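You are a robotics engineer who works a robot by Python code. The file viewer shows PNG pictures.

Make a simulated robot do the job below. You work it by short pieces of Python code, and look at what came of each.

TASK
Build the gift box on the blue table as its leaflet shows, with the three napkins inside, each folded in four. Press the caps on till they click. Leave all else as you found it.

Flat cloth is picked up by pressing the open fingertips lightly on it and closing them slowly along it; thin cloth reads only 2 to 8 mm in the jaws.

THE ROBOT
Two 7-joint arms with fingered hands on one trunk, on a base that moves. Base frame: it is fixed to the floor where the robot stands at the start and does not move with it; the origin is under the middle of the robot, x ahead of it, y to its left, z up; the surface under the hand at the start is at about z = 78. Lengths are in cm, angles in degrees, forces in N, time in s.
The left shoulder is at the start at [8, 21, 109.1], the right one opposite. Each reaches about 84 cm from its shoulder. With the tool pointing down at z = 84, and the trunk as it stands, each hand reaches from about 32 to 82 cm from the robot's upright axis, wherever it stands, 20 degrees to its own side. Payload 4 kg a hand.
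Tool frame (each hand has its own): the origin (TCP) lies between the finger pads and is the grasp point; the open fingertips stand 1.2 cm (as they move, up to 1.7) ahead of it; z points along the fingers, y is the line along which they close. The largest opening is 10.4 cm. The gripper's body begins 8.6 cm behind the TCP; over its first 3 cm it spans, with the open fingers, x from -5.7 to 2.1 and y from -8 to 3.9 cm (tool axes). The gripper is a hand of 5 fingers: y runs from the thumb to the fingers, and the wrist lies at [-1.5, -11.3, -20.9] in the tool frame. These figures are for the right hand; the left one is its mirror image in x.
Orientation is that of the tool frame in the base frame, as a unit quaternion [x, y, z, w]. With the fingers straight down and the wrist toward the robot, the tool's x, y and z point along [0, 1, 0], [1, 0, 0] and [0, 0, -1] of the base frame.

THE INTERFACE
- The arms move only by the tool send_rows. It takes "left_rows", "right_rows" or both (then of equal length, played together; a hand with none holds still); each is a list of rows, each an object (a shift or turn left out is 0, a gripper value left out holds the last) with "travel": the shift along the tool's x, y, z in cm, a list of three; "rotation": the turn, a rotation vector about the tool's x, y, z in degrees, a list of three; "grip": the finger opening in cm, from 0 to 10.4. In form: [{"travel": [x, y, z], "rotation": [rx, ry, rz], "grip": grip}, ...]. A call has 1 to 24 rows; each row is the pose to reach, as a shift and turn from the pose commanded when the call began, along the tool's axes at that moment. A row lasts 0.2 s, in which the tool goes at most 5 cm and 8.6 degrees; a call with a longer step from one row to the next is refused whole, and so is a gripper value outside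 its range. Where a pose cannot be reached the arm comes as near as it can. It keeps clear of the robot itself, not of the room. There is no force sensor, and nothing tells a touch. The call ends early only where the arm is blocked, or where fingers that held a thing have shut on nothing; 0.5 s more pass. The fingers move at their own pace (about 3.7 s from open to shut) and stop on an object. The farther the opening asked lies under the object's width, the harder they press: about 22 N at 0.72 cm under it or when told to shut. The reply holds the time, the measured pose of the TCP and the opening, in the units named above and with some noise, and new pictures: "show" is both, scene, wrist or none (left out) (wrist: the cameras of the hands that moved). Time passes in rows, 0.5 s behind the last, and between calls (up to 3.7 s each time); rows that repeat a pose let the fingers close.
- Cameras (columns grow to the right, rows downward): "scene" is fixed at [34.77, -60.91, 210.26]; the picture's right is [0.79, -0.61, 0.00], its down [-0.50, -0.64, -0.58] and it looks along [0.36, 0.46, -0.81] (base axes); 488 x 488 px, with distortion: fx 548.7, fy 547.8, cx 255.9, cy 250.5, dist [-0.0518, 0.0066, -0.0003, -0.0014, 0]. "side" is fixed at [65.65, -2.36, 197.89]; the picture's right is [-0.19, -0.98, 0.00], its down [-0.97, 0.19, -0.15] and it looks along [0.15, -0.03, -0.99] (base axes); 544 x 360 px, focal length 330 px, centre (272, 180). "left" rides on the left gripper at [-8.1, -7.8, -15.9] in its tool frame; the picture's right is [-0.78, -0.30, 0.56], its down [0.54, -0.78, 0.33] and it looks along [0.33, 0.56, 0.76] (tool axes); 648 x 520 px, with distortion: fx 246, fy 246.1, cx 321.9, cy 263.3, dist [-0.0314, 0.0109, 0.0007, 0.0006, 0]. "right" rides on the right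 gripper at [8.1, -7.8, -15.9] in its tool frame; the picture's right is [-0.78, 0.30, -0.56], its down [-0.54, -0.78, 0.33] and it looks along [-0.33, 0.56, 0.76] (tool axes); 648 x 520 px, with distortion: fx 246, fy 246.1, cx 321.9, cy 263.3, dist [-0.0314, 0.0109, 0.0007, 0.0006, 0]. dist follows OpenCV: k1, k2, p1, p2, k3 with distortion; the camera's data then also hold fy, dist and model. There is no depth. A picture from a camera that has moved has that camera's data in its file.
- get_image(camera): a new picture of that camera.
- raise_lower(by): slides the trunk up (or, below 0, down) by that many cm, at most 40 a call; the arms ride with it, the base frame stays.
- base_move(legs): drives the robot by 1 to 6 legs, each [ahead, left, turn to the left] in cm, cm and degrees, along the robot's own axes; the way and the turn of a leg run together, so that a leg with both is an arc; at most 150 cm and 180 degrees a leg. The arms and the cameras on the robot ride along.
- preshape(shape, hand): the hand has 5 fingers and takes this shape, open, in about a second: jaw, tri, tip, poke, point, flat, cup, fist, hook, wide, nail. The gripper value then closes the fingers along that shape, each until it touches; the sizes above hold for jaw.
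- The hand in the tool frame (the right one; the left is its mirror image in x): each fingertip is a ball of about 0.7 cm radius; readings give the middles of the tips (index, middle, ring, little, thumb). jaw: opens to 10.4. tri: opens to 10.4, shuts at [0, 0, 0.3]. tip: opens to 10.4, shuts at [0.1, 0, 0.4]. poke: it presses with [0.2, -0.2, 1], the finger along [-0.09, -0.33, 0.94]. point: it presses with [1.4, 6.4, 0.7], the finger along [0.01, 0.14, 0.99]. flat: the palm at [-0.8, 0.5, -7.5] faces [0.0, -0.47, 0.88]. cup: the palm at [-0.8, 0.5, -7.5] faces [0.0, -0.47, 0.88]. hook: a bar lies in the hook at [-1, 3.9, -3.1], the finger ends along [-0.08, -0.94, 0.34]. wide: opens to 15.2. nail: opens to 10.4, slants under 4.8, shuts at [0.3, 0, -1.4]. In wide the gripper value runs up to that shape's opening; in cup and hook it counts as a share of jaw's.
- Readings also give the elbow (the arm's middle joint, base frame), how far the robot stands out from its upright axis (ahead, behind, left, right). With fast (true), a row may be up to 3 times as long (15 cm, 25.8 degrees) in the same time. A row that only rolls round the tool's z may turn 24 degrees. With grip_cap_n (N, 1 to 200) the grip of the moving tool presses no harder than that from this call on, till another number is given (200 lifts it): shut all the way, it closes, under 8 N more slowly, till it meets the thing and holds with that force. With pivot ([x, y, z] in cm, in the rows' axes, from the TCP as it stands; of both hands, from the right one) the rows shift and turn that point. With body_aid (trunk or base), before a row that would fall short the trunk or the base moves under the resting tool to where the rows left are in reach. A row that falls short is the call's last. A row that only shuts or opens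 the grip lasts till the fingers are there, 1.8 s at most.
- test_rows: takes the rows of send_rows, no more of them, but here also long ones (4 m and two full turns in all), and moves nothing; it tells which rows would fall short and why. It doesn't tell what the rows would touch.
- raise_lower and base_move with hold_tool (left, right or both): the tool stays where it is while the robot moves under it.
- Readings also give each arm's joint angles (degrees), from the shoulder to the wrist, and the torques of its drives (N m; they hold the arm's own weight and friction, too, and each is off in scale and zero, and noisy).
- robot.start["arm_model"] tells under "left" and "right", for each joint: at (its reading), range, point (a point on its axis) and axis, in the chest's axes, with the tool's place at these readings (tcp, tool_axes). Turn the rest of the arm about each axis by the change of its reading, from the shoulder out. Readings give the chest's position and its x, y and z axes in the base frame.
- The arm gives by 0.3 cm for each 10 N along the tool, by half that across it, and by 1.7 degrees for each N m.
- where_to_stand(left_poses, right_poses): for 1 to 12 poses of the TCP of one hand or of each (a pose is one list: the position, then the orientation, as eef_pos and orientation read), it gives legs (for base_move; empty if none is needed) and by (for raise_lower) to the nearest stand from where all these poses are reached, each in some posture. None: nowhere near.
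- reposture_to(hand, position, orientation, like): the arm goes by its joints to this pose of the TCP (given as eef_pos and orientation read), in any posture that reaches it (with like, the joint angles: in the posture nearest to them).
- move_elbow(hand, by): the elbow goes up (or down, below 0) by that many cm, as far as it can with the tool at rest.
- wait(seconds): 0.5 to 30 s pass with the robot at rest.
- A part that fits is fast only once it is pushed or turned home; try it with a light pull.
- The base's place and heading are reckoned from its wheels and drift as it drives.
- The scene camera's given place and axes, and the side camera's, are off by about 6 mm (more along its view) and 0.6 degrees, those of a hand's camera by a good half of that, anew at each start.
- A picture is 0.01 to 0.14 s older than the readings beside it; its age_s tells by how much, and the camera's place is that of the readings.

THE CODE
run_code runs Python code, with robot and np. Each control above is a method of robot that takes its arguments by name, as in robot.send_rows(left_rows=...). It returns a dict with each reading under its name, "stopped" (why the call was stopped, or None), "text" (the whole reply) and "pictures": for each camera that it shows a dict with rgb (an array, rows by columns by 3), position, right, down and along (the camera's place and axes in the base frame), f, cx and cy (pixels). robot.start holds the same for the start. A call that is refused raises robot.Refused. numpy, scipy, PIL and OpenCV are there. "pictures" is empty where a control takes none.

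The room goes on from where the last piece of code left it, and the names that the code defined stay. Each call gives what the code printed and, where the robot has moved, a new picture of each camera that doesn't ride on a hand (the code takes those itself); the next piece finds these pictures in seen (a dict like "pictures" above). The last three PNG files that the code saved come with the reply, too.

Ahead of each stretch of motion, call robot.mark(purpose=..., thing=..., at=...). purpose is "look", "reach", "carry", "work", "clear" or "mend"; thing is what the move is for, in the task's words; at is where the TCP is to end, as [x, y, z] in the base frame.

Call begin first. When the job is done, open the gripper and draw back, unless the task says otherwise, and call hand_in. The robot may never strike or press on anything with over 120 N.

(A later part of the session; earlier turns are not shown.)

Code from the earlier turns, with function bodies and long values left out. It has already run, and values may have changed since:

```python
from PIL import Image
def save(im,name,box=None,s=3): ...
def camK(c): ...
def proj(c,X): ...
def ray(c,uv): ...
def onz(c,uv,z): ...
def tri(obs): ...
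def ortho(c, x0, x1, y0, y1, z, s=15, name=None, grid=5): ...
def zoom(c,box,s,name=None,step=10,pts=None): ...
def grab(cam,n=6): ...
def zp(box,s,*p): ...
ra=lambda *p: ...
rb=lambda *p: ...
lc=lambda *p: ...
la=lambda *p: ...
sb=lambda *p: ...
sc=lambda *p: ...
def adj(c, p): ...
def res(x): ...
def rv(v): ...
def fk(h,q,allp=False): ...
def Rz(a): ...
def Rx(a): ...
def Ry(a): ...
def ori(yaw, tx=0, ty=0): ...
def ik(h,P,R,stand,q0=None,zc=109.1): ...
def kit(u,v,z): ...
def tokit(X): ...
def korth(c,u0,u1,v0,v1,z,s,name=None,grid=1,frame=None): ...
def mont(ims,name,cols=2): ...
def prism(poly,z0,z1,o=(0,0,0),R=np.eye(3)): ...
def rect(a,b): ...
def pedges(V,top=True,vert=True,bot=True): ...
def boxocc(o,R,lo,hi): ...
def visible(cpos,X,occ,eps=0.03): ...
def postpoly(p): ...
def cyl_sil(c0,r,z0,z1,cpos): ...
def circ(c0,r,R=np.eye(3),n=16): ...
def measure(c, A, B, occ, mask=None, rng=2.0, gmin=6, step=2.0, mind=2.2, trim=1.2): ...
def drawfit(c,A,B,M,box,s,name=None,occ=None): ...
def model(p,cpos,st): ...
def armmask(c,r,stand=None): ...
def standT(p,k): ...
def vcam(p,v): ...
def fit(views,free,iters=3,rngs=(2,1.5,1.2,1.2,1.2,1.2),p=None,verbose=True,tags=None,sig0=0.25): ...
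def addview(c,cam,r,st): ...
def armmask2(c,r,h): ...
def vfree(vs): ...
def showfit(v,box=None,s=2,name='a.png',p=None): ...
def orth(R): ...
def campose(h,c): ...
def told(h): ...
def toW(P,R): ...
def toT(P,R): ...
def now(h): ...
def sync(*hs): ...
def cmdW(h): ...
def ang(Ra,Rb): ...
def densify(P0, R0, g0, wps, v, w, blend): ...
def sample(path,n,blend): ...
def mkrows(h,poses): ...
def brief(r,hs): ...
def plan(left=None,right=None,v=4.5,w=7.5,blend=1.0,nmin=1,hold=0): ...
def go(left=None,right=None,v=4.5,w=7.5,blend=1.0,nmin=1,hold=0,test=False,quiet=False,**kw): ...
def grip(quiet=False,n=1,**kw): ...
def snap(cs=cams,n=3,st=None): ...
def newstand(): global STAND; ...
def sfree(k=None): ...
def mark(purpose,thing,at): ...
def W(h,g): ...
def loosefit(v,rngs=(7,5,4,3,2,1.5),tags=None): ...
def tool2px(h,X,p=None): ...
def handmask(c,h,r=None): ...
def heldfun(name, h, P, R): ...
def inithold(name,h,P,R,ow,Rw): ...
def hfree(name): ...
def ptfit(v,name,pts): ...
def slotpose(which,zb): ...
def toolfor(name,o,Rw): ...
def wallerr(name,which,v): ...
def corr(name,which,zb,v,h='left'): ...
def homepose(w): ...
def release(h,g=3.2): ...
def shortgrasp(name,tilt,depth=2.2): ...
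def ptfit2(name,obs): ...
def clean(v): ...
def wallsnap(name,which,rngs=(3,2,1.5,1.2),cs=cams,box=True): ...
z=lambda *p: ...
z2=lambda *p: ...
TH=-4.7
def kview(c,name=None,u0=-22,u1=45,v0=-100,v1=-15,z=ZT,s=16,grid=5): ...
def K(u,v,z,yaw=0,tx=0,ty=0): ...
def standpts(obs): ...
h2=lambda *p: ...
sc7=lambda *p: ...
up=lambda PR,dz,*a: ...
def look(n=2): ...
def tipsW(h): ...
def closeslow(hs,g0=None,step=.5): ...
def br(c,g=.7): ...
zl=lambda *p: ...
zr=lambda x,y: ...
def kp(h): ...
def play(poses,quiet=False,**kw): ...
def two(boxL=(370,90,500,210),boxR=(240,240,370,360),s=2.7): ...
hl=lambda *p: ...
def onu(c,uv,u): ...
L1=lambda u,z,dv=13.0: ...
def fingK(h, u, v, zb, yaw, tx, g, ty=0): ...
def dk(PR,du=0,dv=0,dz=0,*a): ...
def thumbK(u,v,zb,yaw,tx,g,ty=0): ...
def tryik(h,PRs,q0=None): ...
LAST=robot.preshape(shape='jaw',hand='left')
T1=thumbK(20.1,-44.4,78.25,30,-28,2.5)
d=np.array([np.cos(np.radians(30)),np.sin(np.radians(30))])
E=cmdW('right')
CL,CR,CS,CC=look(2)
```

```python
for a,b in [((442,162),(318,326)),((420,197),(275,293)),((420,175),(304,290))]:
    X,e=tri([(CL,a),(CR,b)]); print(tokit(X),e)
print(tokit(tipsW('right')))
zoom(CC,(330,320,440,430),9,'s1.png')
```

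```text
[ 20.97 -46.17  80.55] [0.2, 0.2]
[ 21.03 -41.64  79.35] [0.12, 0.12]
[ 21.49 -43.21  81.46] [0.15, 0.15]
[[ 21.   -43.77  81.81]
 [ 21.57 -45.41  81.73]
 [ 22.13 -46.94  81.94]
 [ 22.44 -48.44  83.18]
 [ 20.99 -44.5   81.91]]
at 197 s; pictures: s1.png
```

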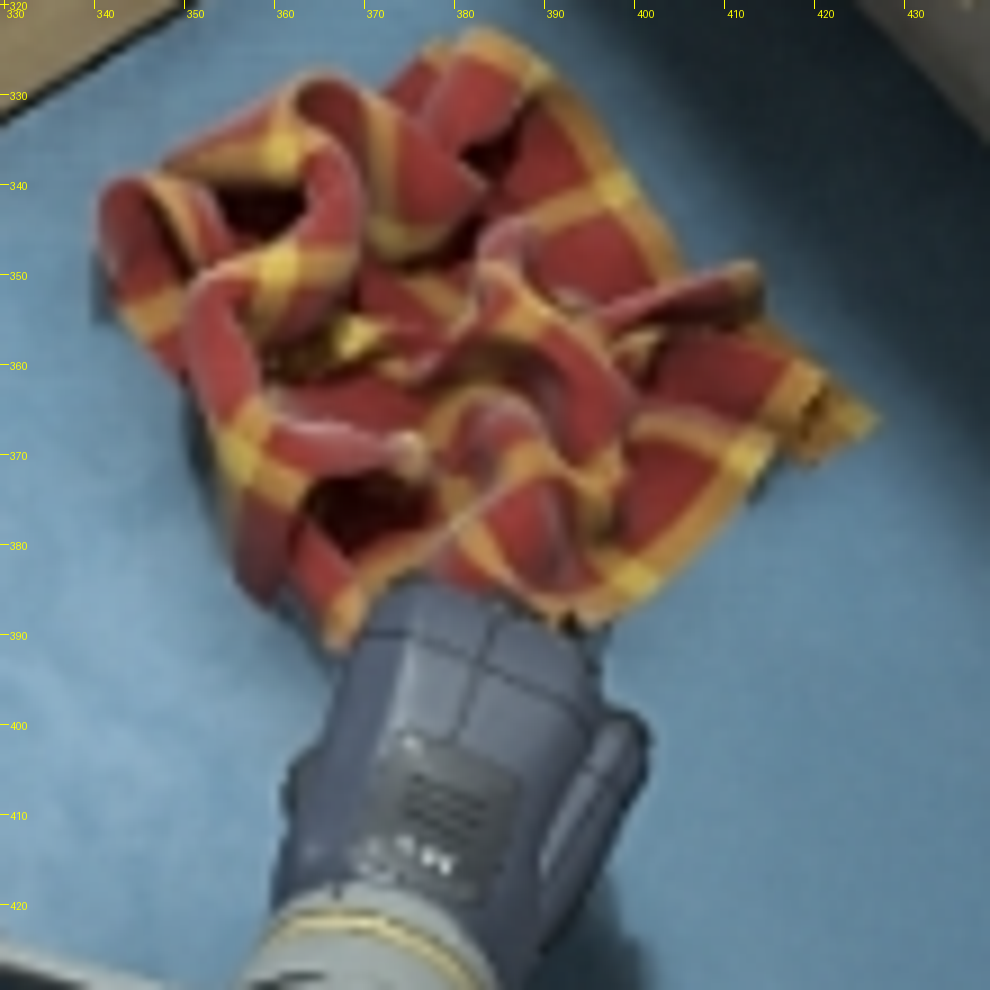

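```python
P2=K(14,-64,84,15,-18)
mark('work','red napkin',P2[0])
r=go(right=[P2+(0,2.0)],left=[K(13,-34,89,-15,-10)+(4.4,)])
print(LAST['right_fingertips'])
CL,CR,CS,CC=look(2)
zoom(CL,(240,40,560,320),3.5,'s1.png')
zoom(CR,(100,60,420,360),3.5,'s2.png')
mont([kview(c,None,8,42,-70,-26,78.5,20,2) for c in (CS,CC)],'s3.png',2)
```

```text
t=200.0 stopped=None
 left: uvz=[ 13.09 -33.89  89.04] err=[0.09 0.11 0.04] open=4.29 q=[62, 86, -87, 96, 68, -49, 24]
 right: uvz=[ 13.96 -64.08  83.91] err=[-0.04 -0.08 -0.09] open=0.0 q=[-61, 48, 67, 97, -18, -66, -35]
[[0.55, 0.37, 0.52], [-1.15, 0.05, 0.44], [-2.76, -0.1, 0.12], [-4.21, 0.06, -1.2], [-0.08, 0.09, 0.26]]
at 200 s; pictures: scene, side, s1.png, s2.png, s3.png
```

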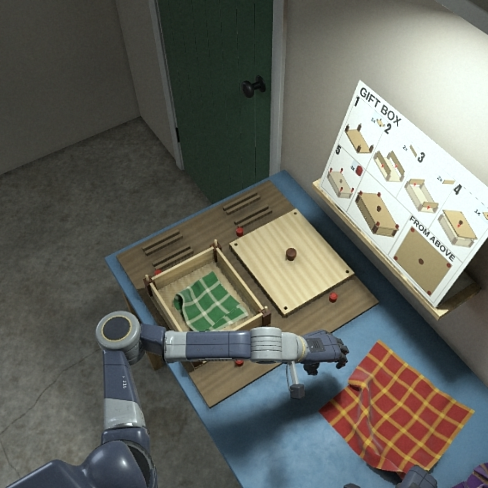

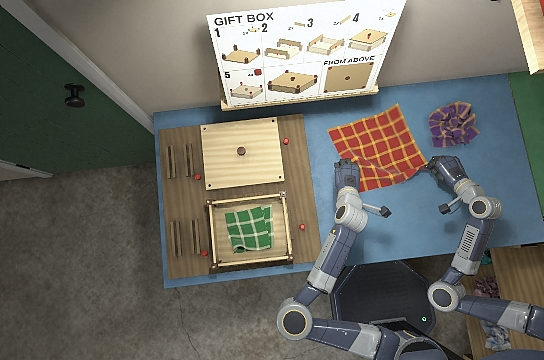

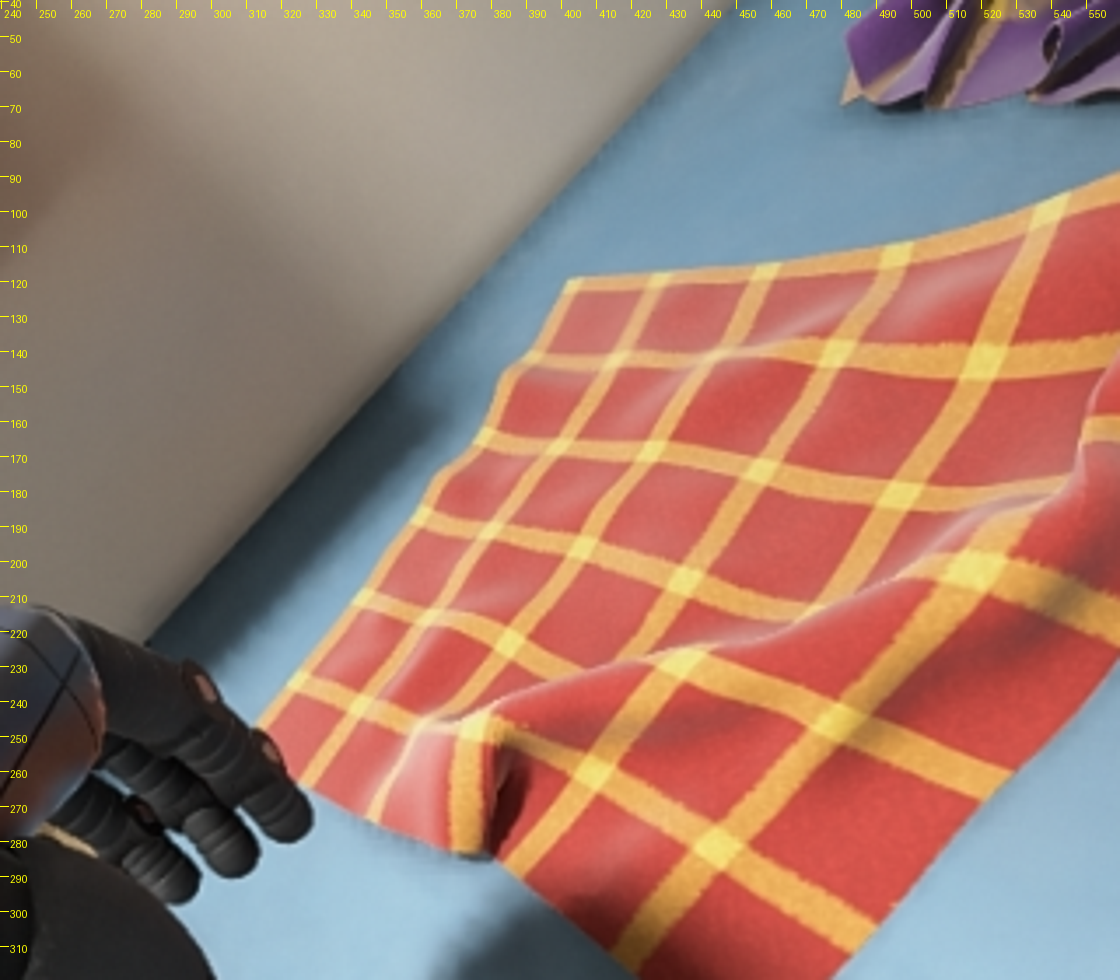

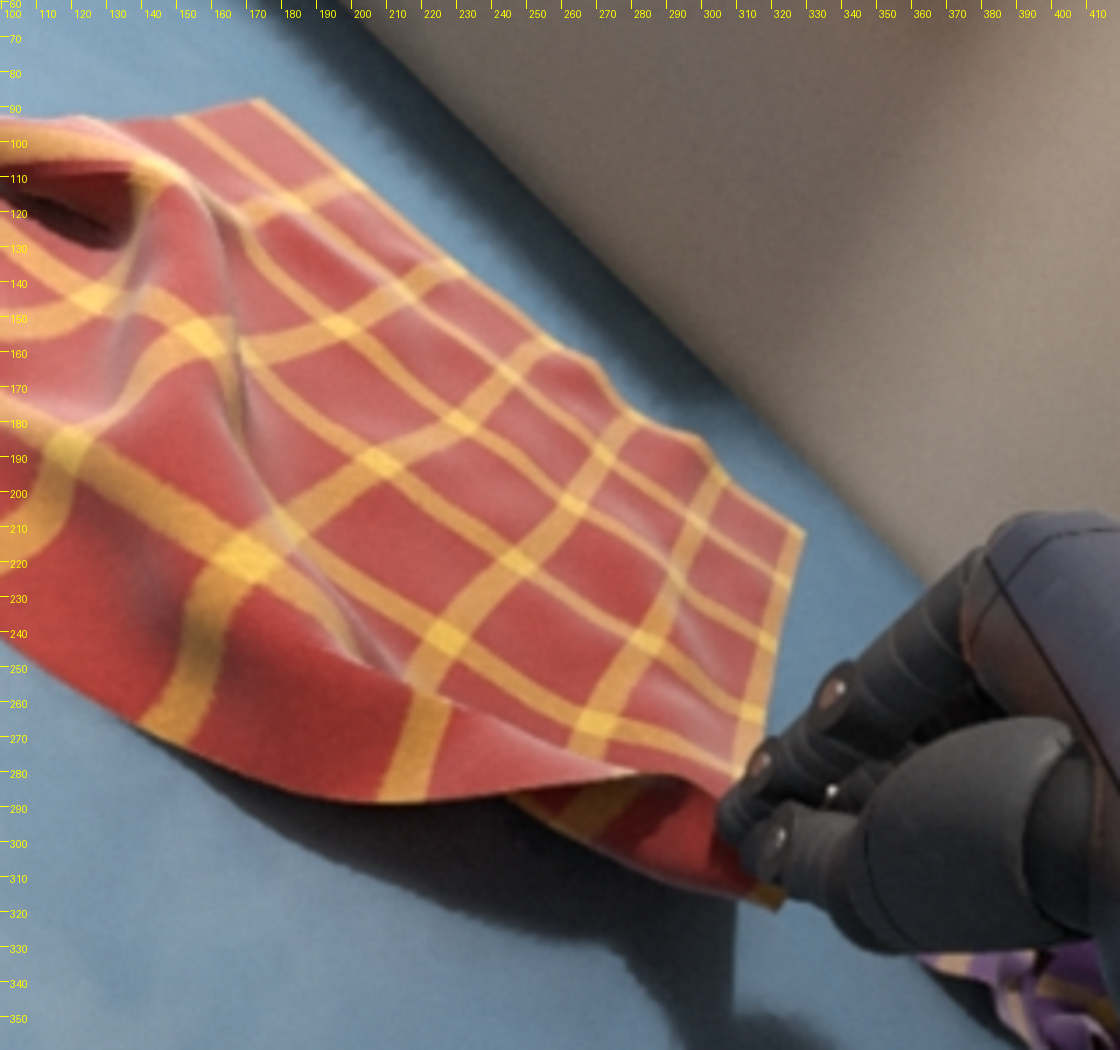

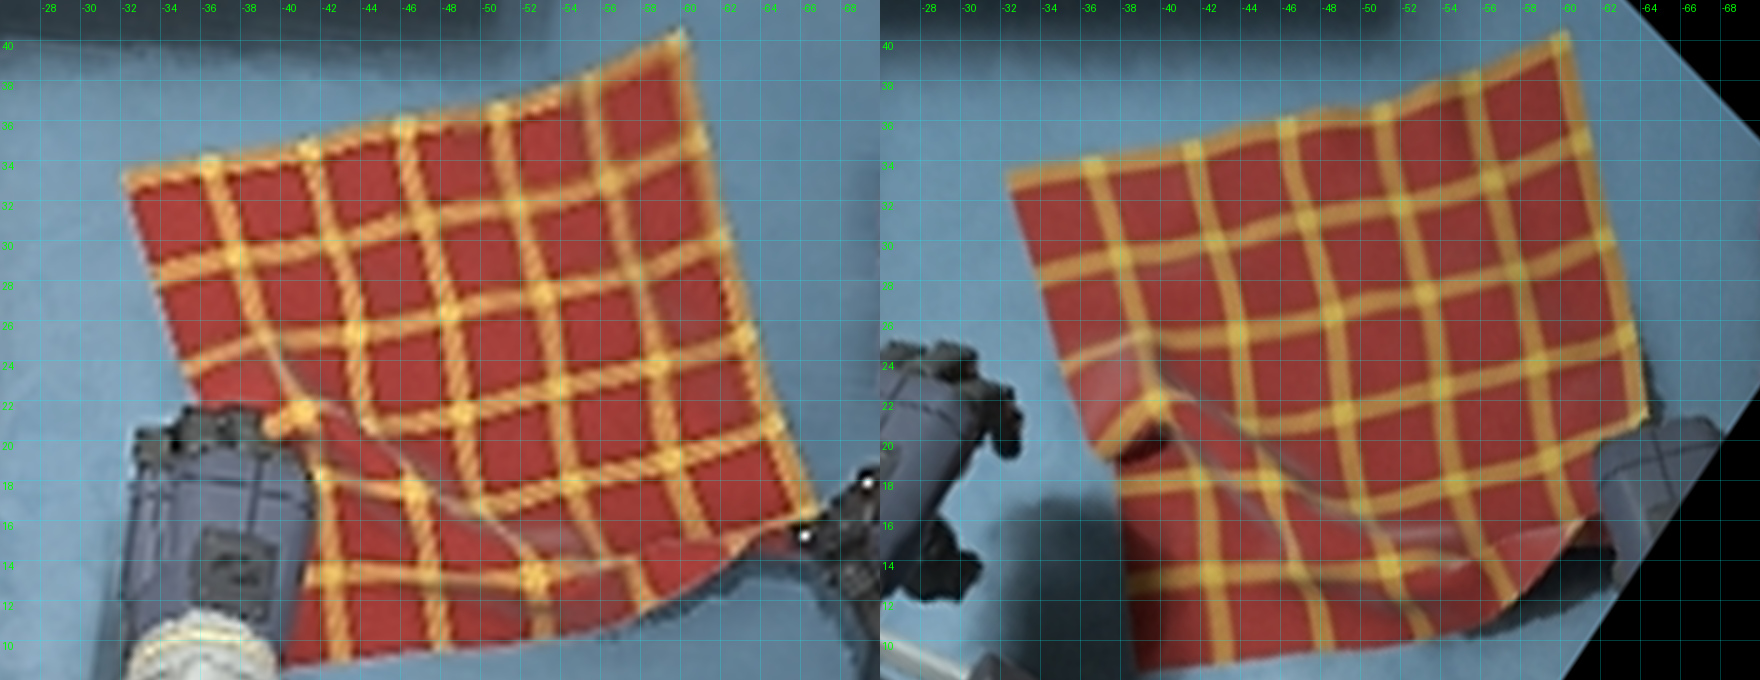

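```python
mont([kview(c,None,4,24,-50,-32,78.15,44,1) for c in (CL,CC)],'s3.png',2)
```

```text
at 200 s; pictures: s3.png
```

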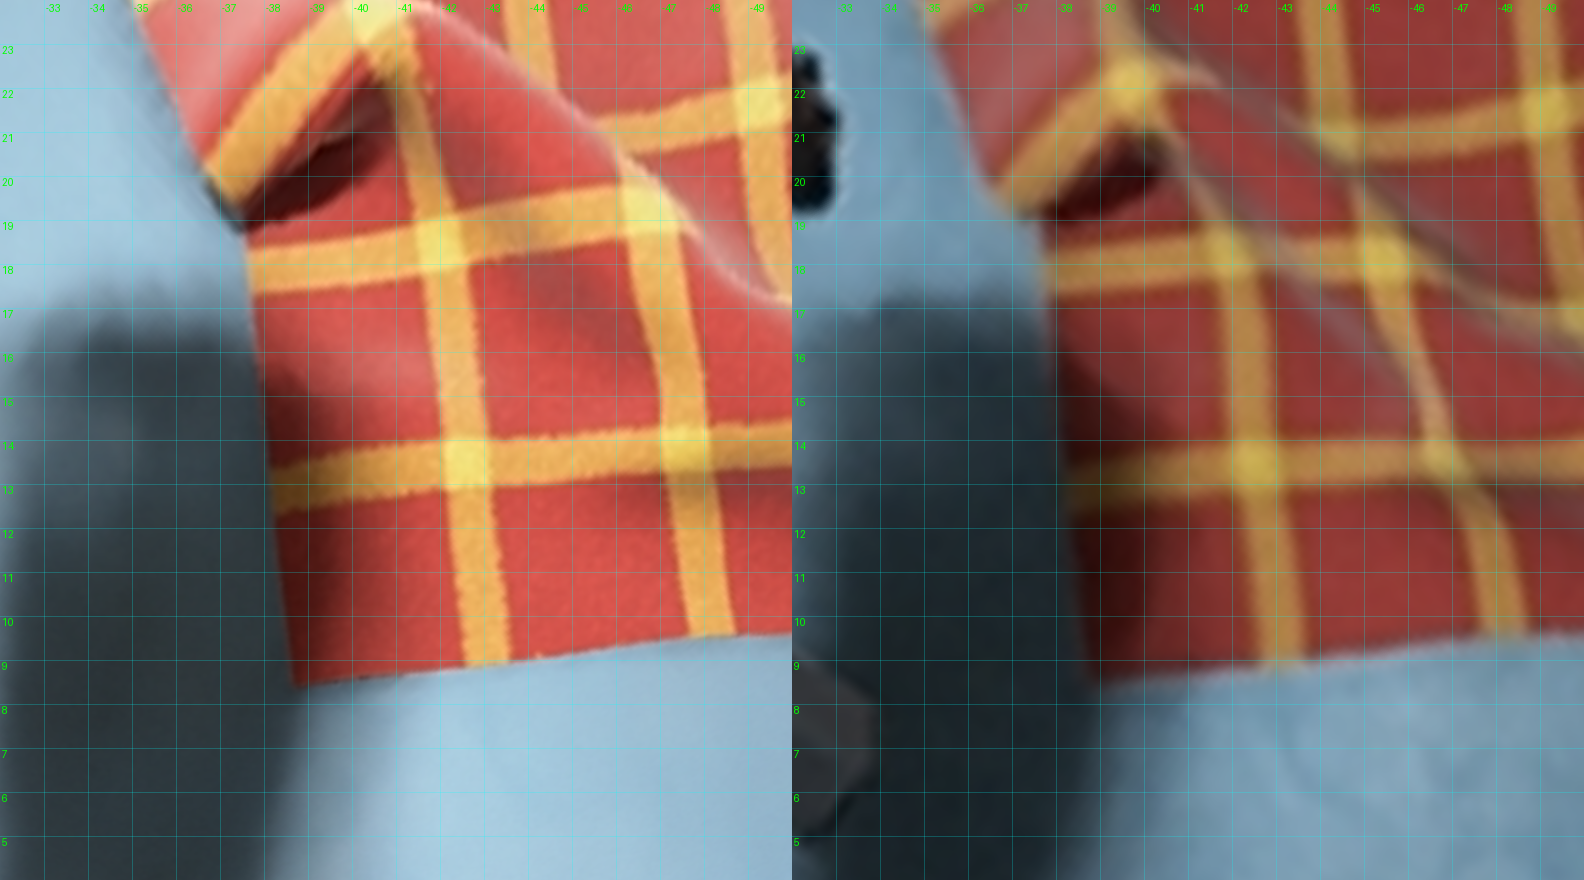

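```python
GL=thumbK(9.35,-40.4,77.68,4,-3,4.2); print(tokit(GL[0]))
mark('reach','red napkin',GL[0])
r=go(left=[up(GL,3,4.2),up(GL,1.0,4.2,1.5),GL+(4.2,.6)],blend=.5)
print(tokit(tipsW('left')))
r=play({'left':[toT(*dk(GL,0,0,z))+(g,) for z,g in ((0,3.8),(-.05,3.4),(-.15,3.4),(-.15,2.8))]})
print(tokit(tipsW('left')))
CL,CR,CS,CC=look(2)
zoom(CL,(260,220,420,370),6,'s1.png')
```

```text
[ 12.22 -40.2   78.85]
t=201.6 stopped=None
 left: uvz=[ 12.23 -40.21  79.24] err=[ 0.   -0.01  0.38] open=4.22 q=[46, 76, -96, 95, 40, -64, 64]
[[ 15.02 -40.69  79.  ]
 [ 14.95 -38.9   79.07]
 [ 14.8  -37.2   79.27]
 [ 14.86 -35.76  80.67]
 [  9.35 -40.27  78.78]]
t=204.5 stopped=None
 left: uvz=[ 12.34 -40.16  78.95] err=[0.11 0.04 0.25] open=2.07 q=[46, 76, -96, 95, 40, -63, 64]
[[ 13.84 -40.67  78.79]
 [ 13.91 -38.93  78.76]
 [ 13.47 -37.29  78.95]
 [ 13.49 -35.76  80.3 ]
 [ 11.32 -40.34  78.83]]
at 205 s; pictures: scene, side, s1.png
```

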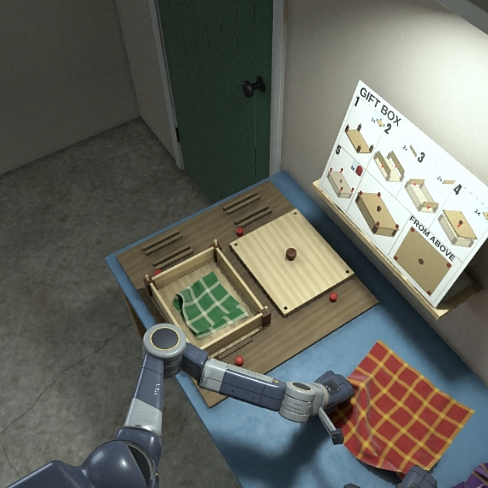

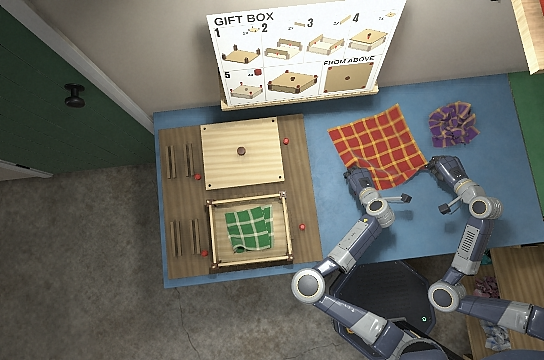

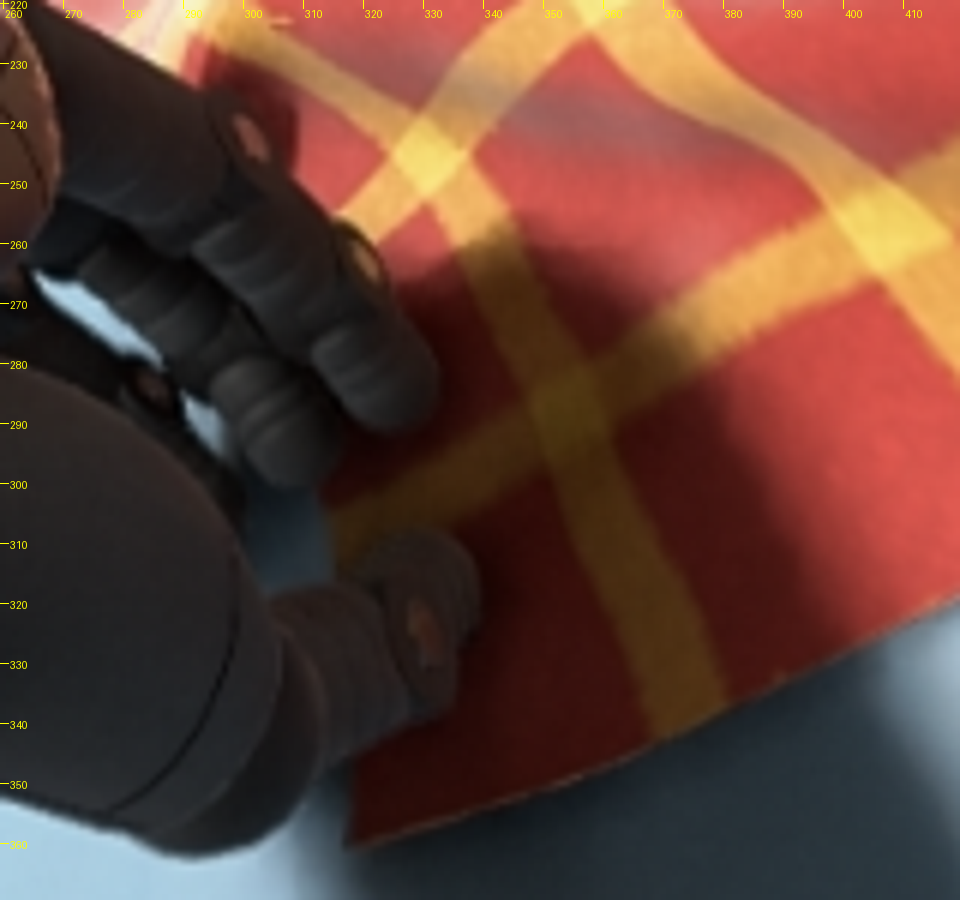

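```python
print(LAST['left_fingertips'])
P,R=now('left'); Pc,Rc=cmdW('left')
from scipy.spatial.transform import Rotation as Rot
print(np.degrees(Rot.from_matrix(Rc.T@R).as_rotvec()))
kview(CL,'s3.png',4,20,-50,-34,78.15,50,1)
```

```text
[[-0.61, 1.44, 0.26], [1.12, 1.63, 0.3], [2.79, 1.31, 0.09], [4.32, 1.52, -1.25], [-0.11, -1.04, 0.07]]
[ 0.06 -0.08  0.11]
at 206 s; pictures: s3.png
```

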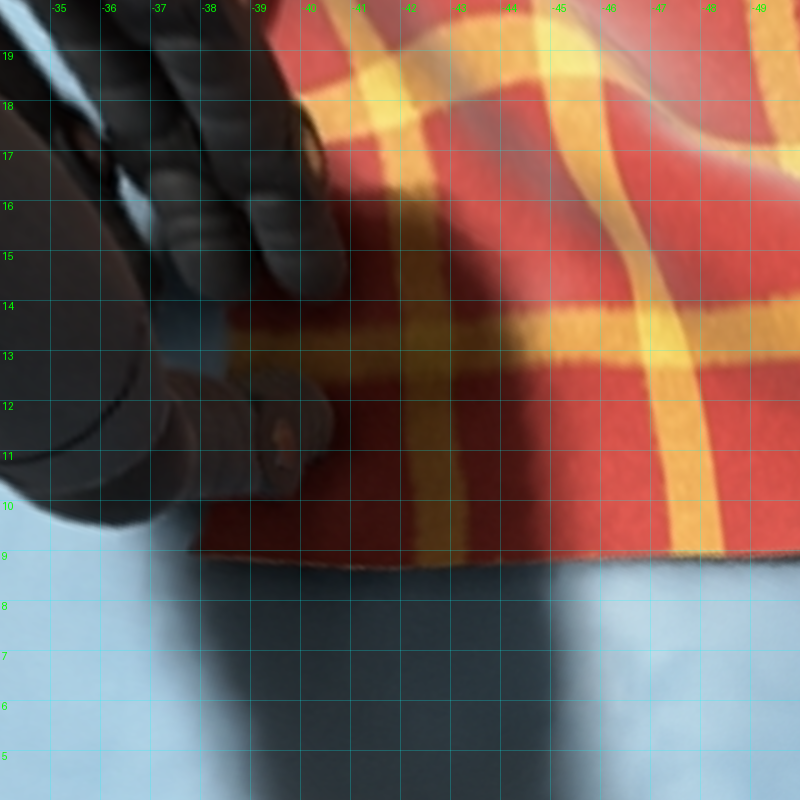

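```python
EL=cmdW('left'); EL=(EL[0]+[0,0,-.03],ori(4+TH,-1))
ER=K(2.5,-64.3,80.6,15,-18)
mark('work','red napkin',dk(EL,-8.6,2.0)[0])
r=go(left=[dk(EL,-8.6,2.0,0,2.8,1.3)],right=[ER+(0,1.6)])
print(tokit(tipsW('left')))
CL,CR,CS,CC=look(2)
zoom(CR,(100,60,420,360),3.5,'s2.png')
mont([kview(c,None,-4,40,-72,-28,78.2,20,2) for c in (CS,CL)],'s3.png',2)
```

```text
t=208.4 stopped=None
 left: uvz=[  3.84 -38.15  79.12] err=[0.22 0.04 0.45] open=3.0 q=[59, 76, -101, 112, 38, -68, 68]
 right: uvz=[  2.5  -64.43  80.54] err=[ 0.   -0.13 -0.06] open=0.0 q=[-93, 30, 86, 118, -12, -65, -24]
[[  5.98 -38.58  78.82]
 [  5.87 -36.91  78.74]
 [  5.7  -35.15  79.11]
 [  5.83 -33.75  80.34]
 [  1.6  -38.29  78.84]]
at 208 s; pictures: scene, side, s2.png, s3.png
```

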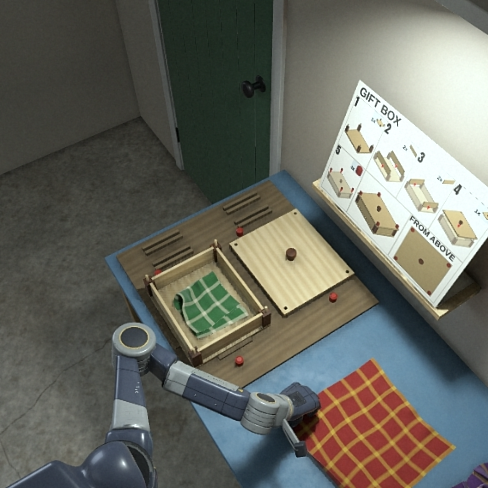

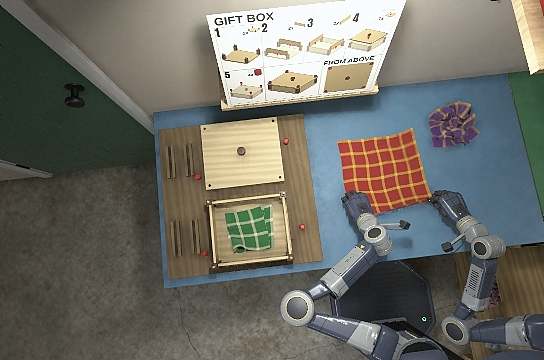

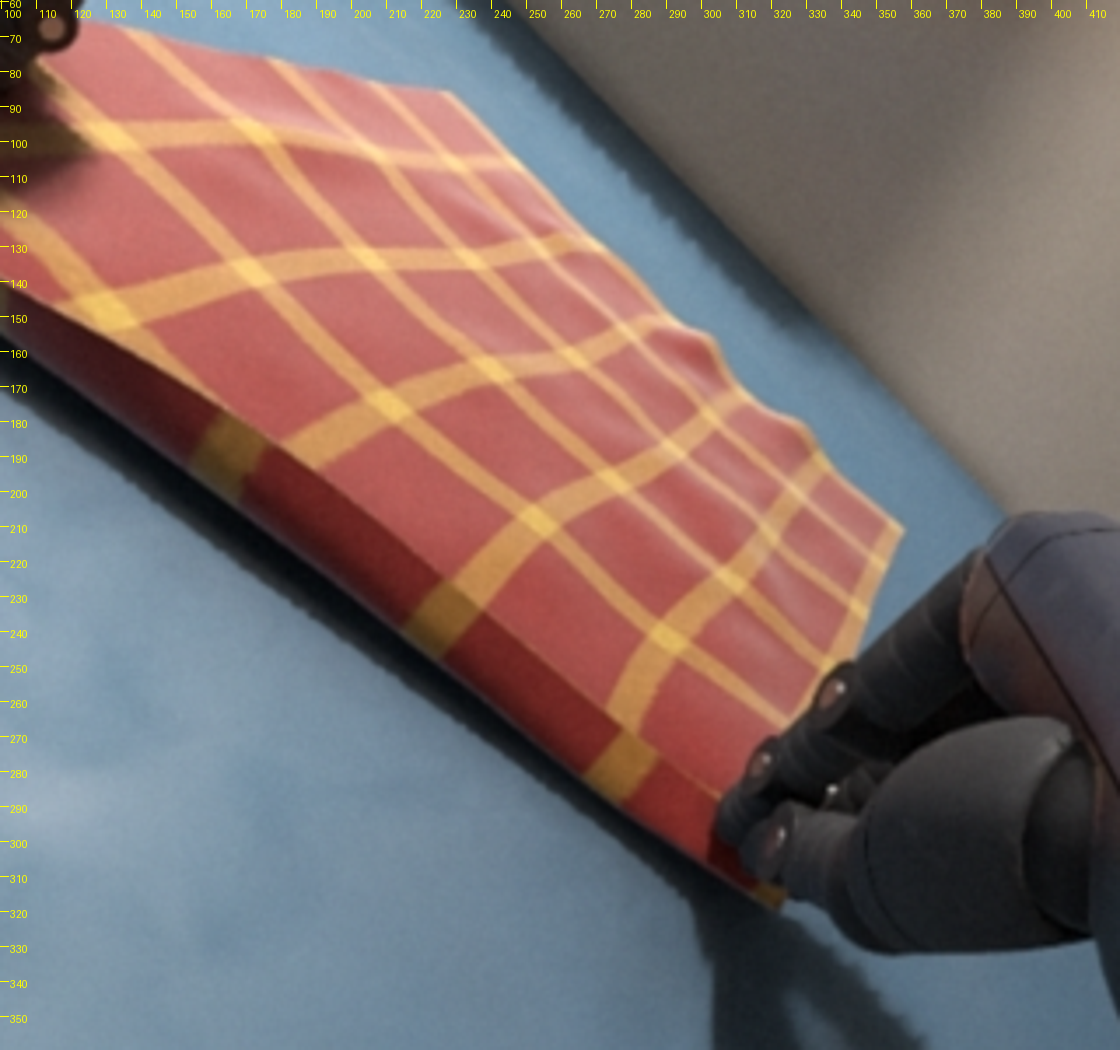

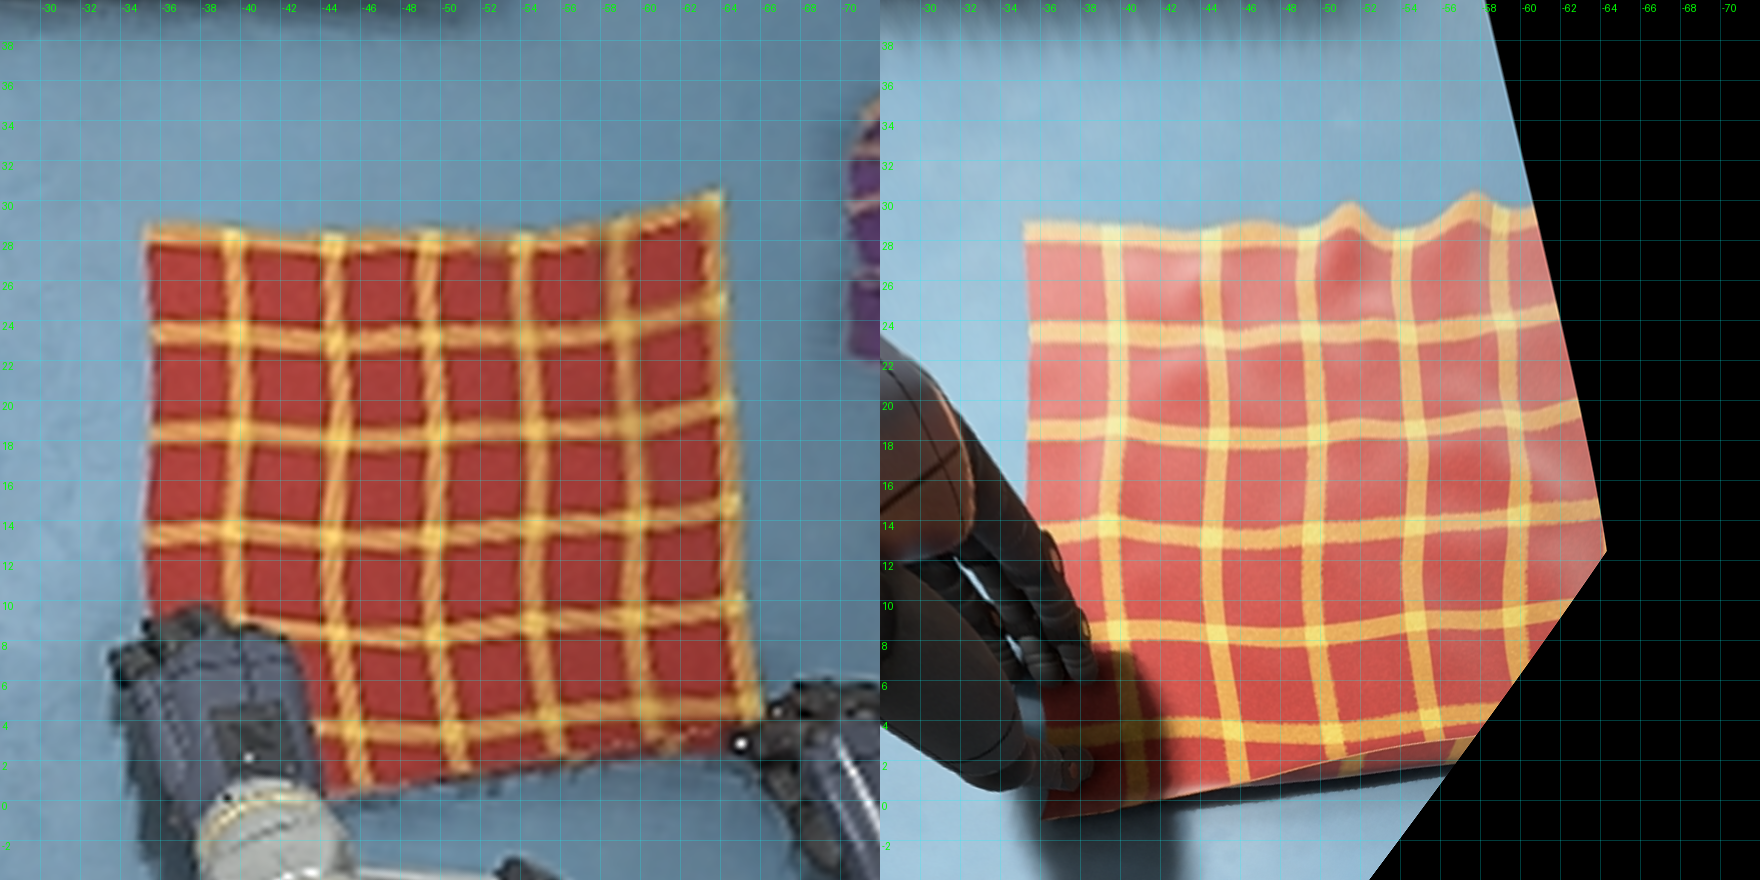

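```python
ML=K(14.3,-37.0,78.85,1,-1.5); MR=K(15.3,-63.3,78.85,3,-1.5)
mark('reach','red napkin',MR[0])
EL=cmdW('left');ER=cmdW('right')
r=play({'left':[toT(*up(EL,z))+(3.0,) for z in (.5,1.2,2.0,2.6)],'right':[toT(*dk(ER,du,0,z))+(g,) for du,z,g in ((0,0,1.2),(-.3,0,2.2),(-.6,.2,3.0),(-1,.8,3.6))]})
r=go(left=[dk(EL,3,0,4.5,4.5),up(ML,3,6.0)],right=[dk(ER,-1,0,3.5,4.5,1.5),up(MR,3,6.0)])
CL,CR,CS,CC=look(2)
mont([kview(c,None,-4,34,-70,-30,78.15,22,2) for c in (CS,CC,CL,CR)],'s3.png',2)
```

```text
t=209.9 stopped=None
 left: uvz=[  3.72 -38.13  81.38] err=[0.1  0.07 0.11] open=3.03 q=[59, 79, -98, 114, 42, -70, 67]
 right: uvz=[  1.49 -64.36  81.32] err=[-0.01 -0.06 -0.08] open=3.59 q=[-96, 29, 88, 121, -12, -66, -23]
t=212.0 stopped=None
 left: uvz=[ 14.43 -36.98  81.77] err=[ 0.13  0.02 -0.08] open=5.81 q=[49, 81, -93, 90, 51, -60, 51]
 right: uvz=[ 15.33 -63.4   81.77] err=[ 0.03 -0.1  -0.08] open=5.85 q=[-56, 59, 64, 81, -44, -70, -16]
at 212 s; pictures: scene, side, s3.png
```

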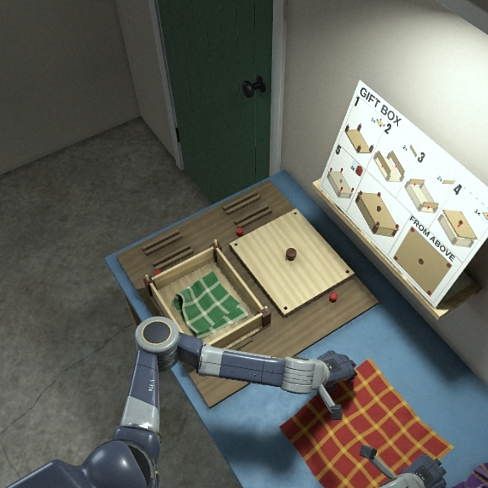

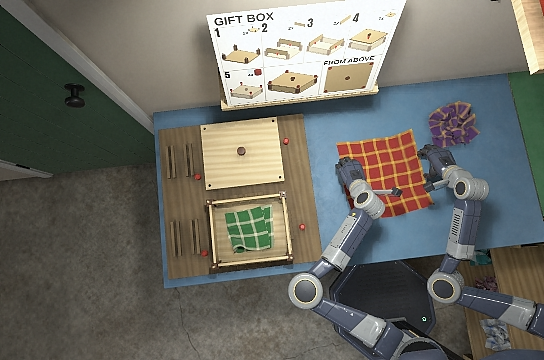

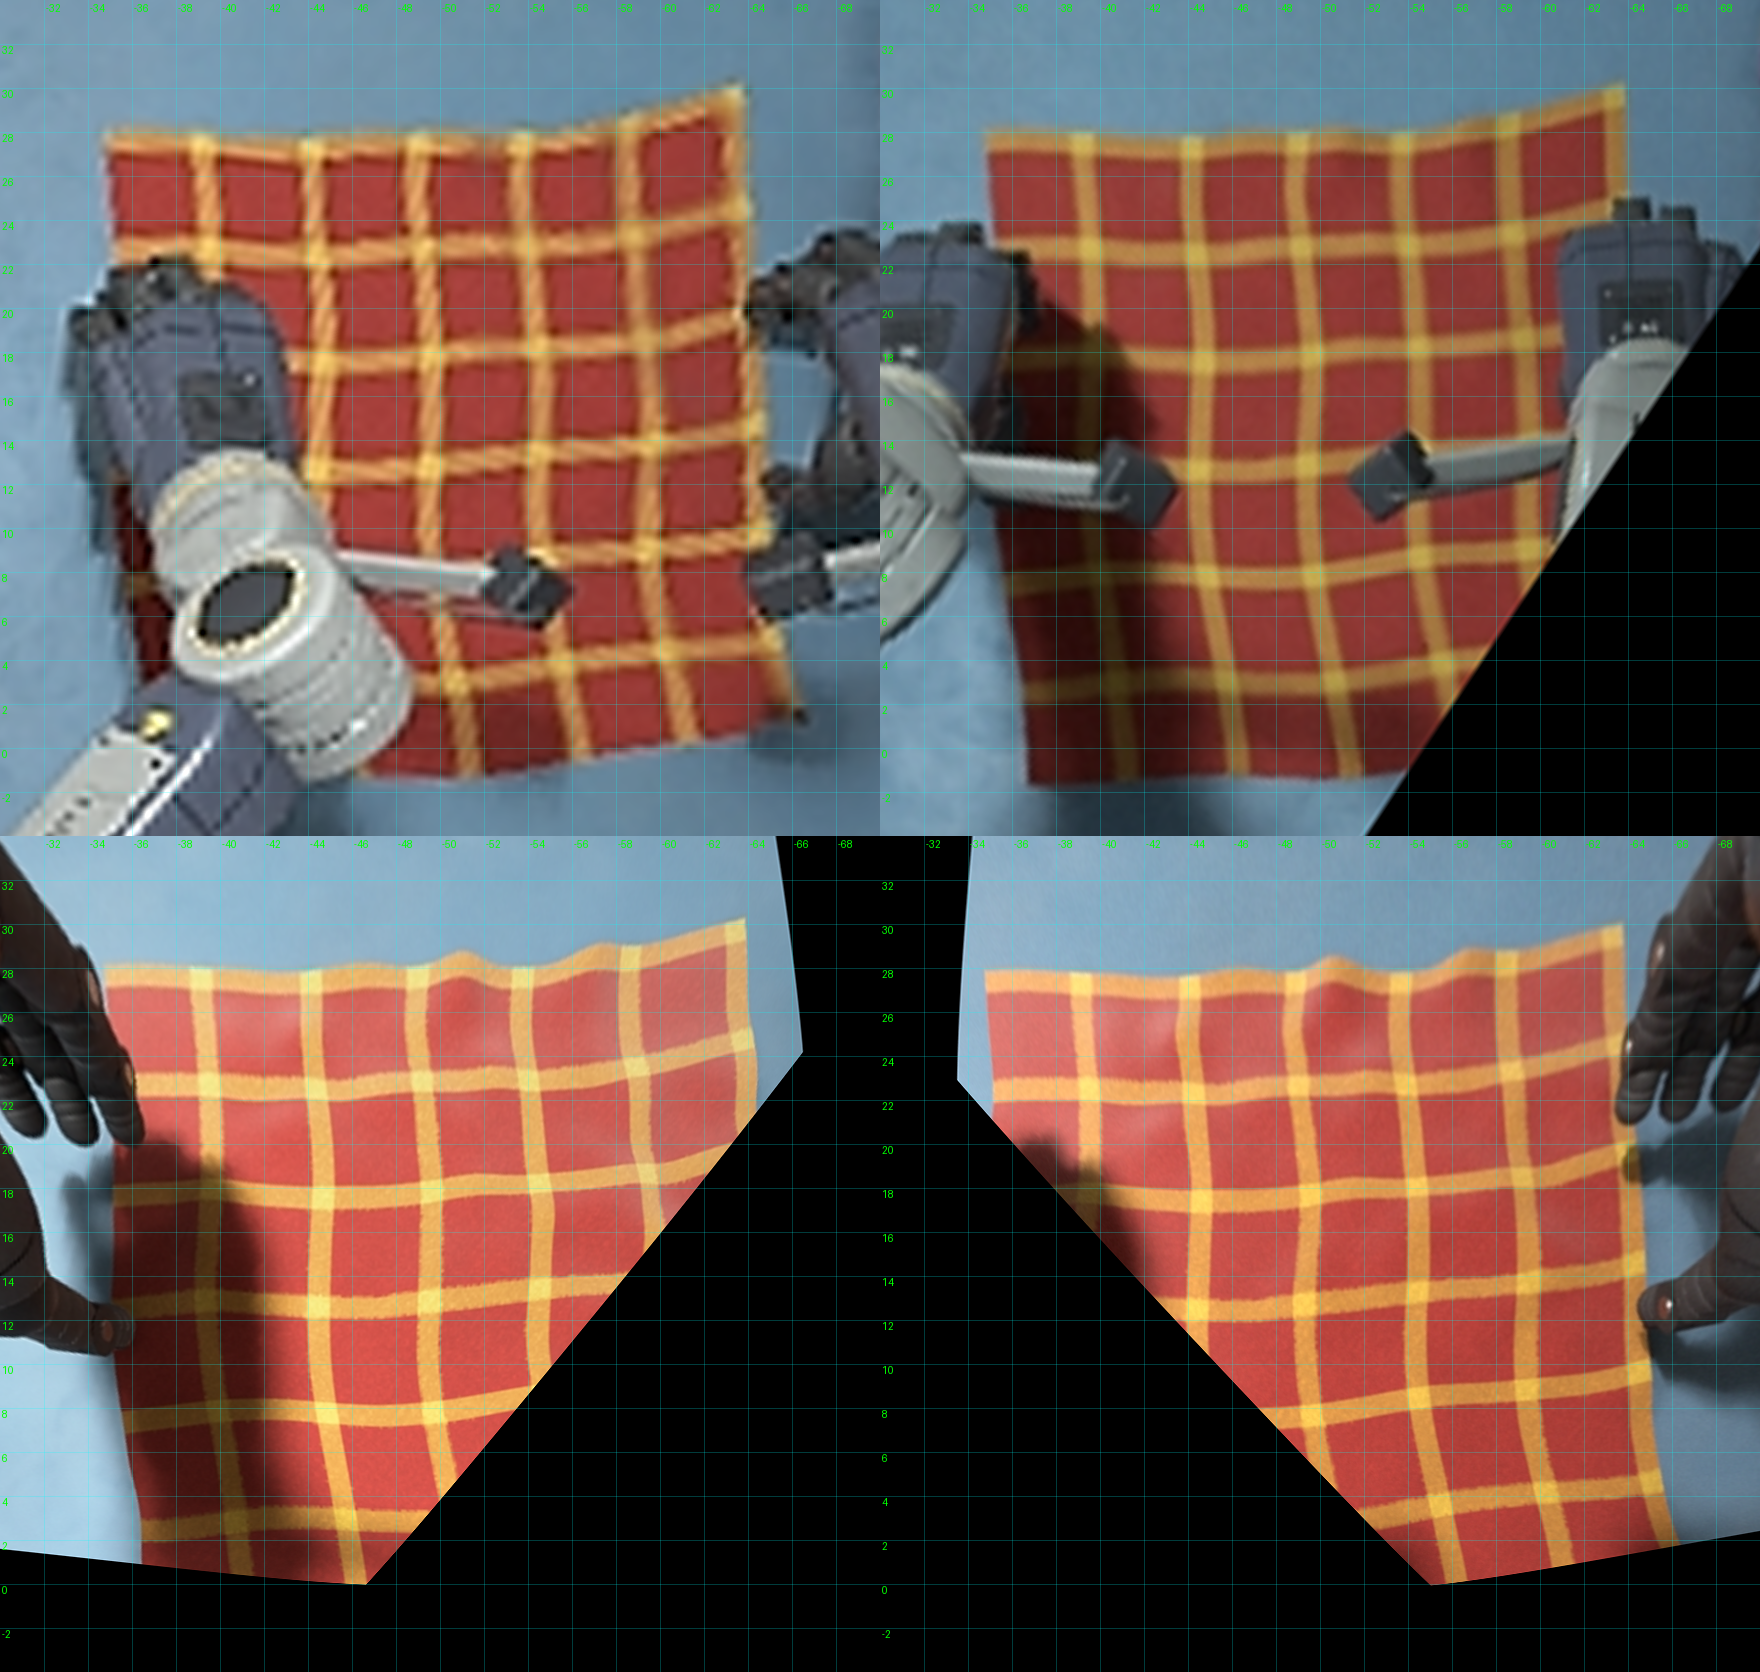

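```python
def pin(h,u,v,yaw,steps):
    return [toT(*K(u,v,z,yaw,tx))+(g,) for z,tx,g in steps]
PLu=(13.65,-37.1,2); PRu=(15.4,-62.65,4)
ML=K(PLu[0],PLu[1],78.85,PLu[2],-1.5); MR=K(PRu[0],PRu[1],78.85,PRu[2],-1.5)
mark('work','red napkin',MR[0])
r=go(left=[up(ML,1,6.0,1.5),ML+(6.0,.6)],right=[up(MR,1,6.0,1.5),MR+(6.0,.6)],blend=.3)
print(tokit(tipsW('left'))[[0,1,4]],tokit(tipsW('right'))[[0,1,4]])
S1=[(78.8,-2.0,5.5),(78.75,-2.5,5.1),(78.72,-3,4.7)]
r=play({'left':pin('left',*PLu,S1),'right':pin('right',*PRu,S1)})
print(tokit(tipsW('left'))[[0,1,4]],tokit(tipsW('right'))[[0,1,4]])
CL,CR,CS,CC=look(2)
zoom(CL,(240,160,460,380),4,'s1.png');zoom(CR,(190,160,410,380),4,'s2.png')
mont([Image.open('s1.png').copy(),Image.open('s2.png').copy()],'s2.png')
mont([kview(c,None,-4,34,-70,-30,78.15,22,2) for c in (CL,CR)],'s1.png',2)
```

```text
t=213.3 stopped=None
 left: uvz=[ 13.75 -37.04  79.1 ] err=[0.1  0.06 0.25] open=5.77 q=[49, 78, -96, 90, 47, -58, 54]
 right: uvz=[ 15.39 -62.67  79.17] err=[-0.01 -0.02  0.32] open=5.88 q=[-56, 57, 65, 78, -42, -66, -15]
[[ 17.46 -37.49  78.8 ]
 [ 17.41 -35.84  78.82]
 [ 10.09 -37.07  78.69]] [[ 19.07 -61.87  78.89]
 [ 19.26 -63.53  78.84]
 [ 11.65 -63.    78.8 ]]
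!! stopped in row 3 (right hand): the held thing left the tool; the commanded pose is now the measured one
t=214.8 stopped=stopped in row 3 (right hand): the held thing left the tool; the commanded pose is now the measured one
 left: uvz=[ 13.99 -37.14  79.3 ] err=[0. 0. 0.] open=5.22 q=[50, 77, -96, 91, 45, -58, 56]
 right: uvz=[ 15.55 -62.59  79.35] err=[0. 0. 0.] open=5.22 q=[-57, 56, 65, 79, -41, -65, -15]
[[ 17.1  -37.7   79.08]
 [ 17.07 -35.95  79.05]
 [ 10.36 -37.13  78.75]] [[ 18.61 -61.86  79.11]
 [ 18.73 -63.48  79.09]
 [ 11.93 -62.83  78.86]]
at 215 s; pictures: scene, side, s2.png, s1.png
```

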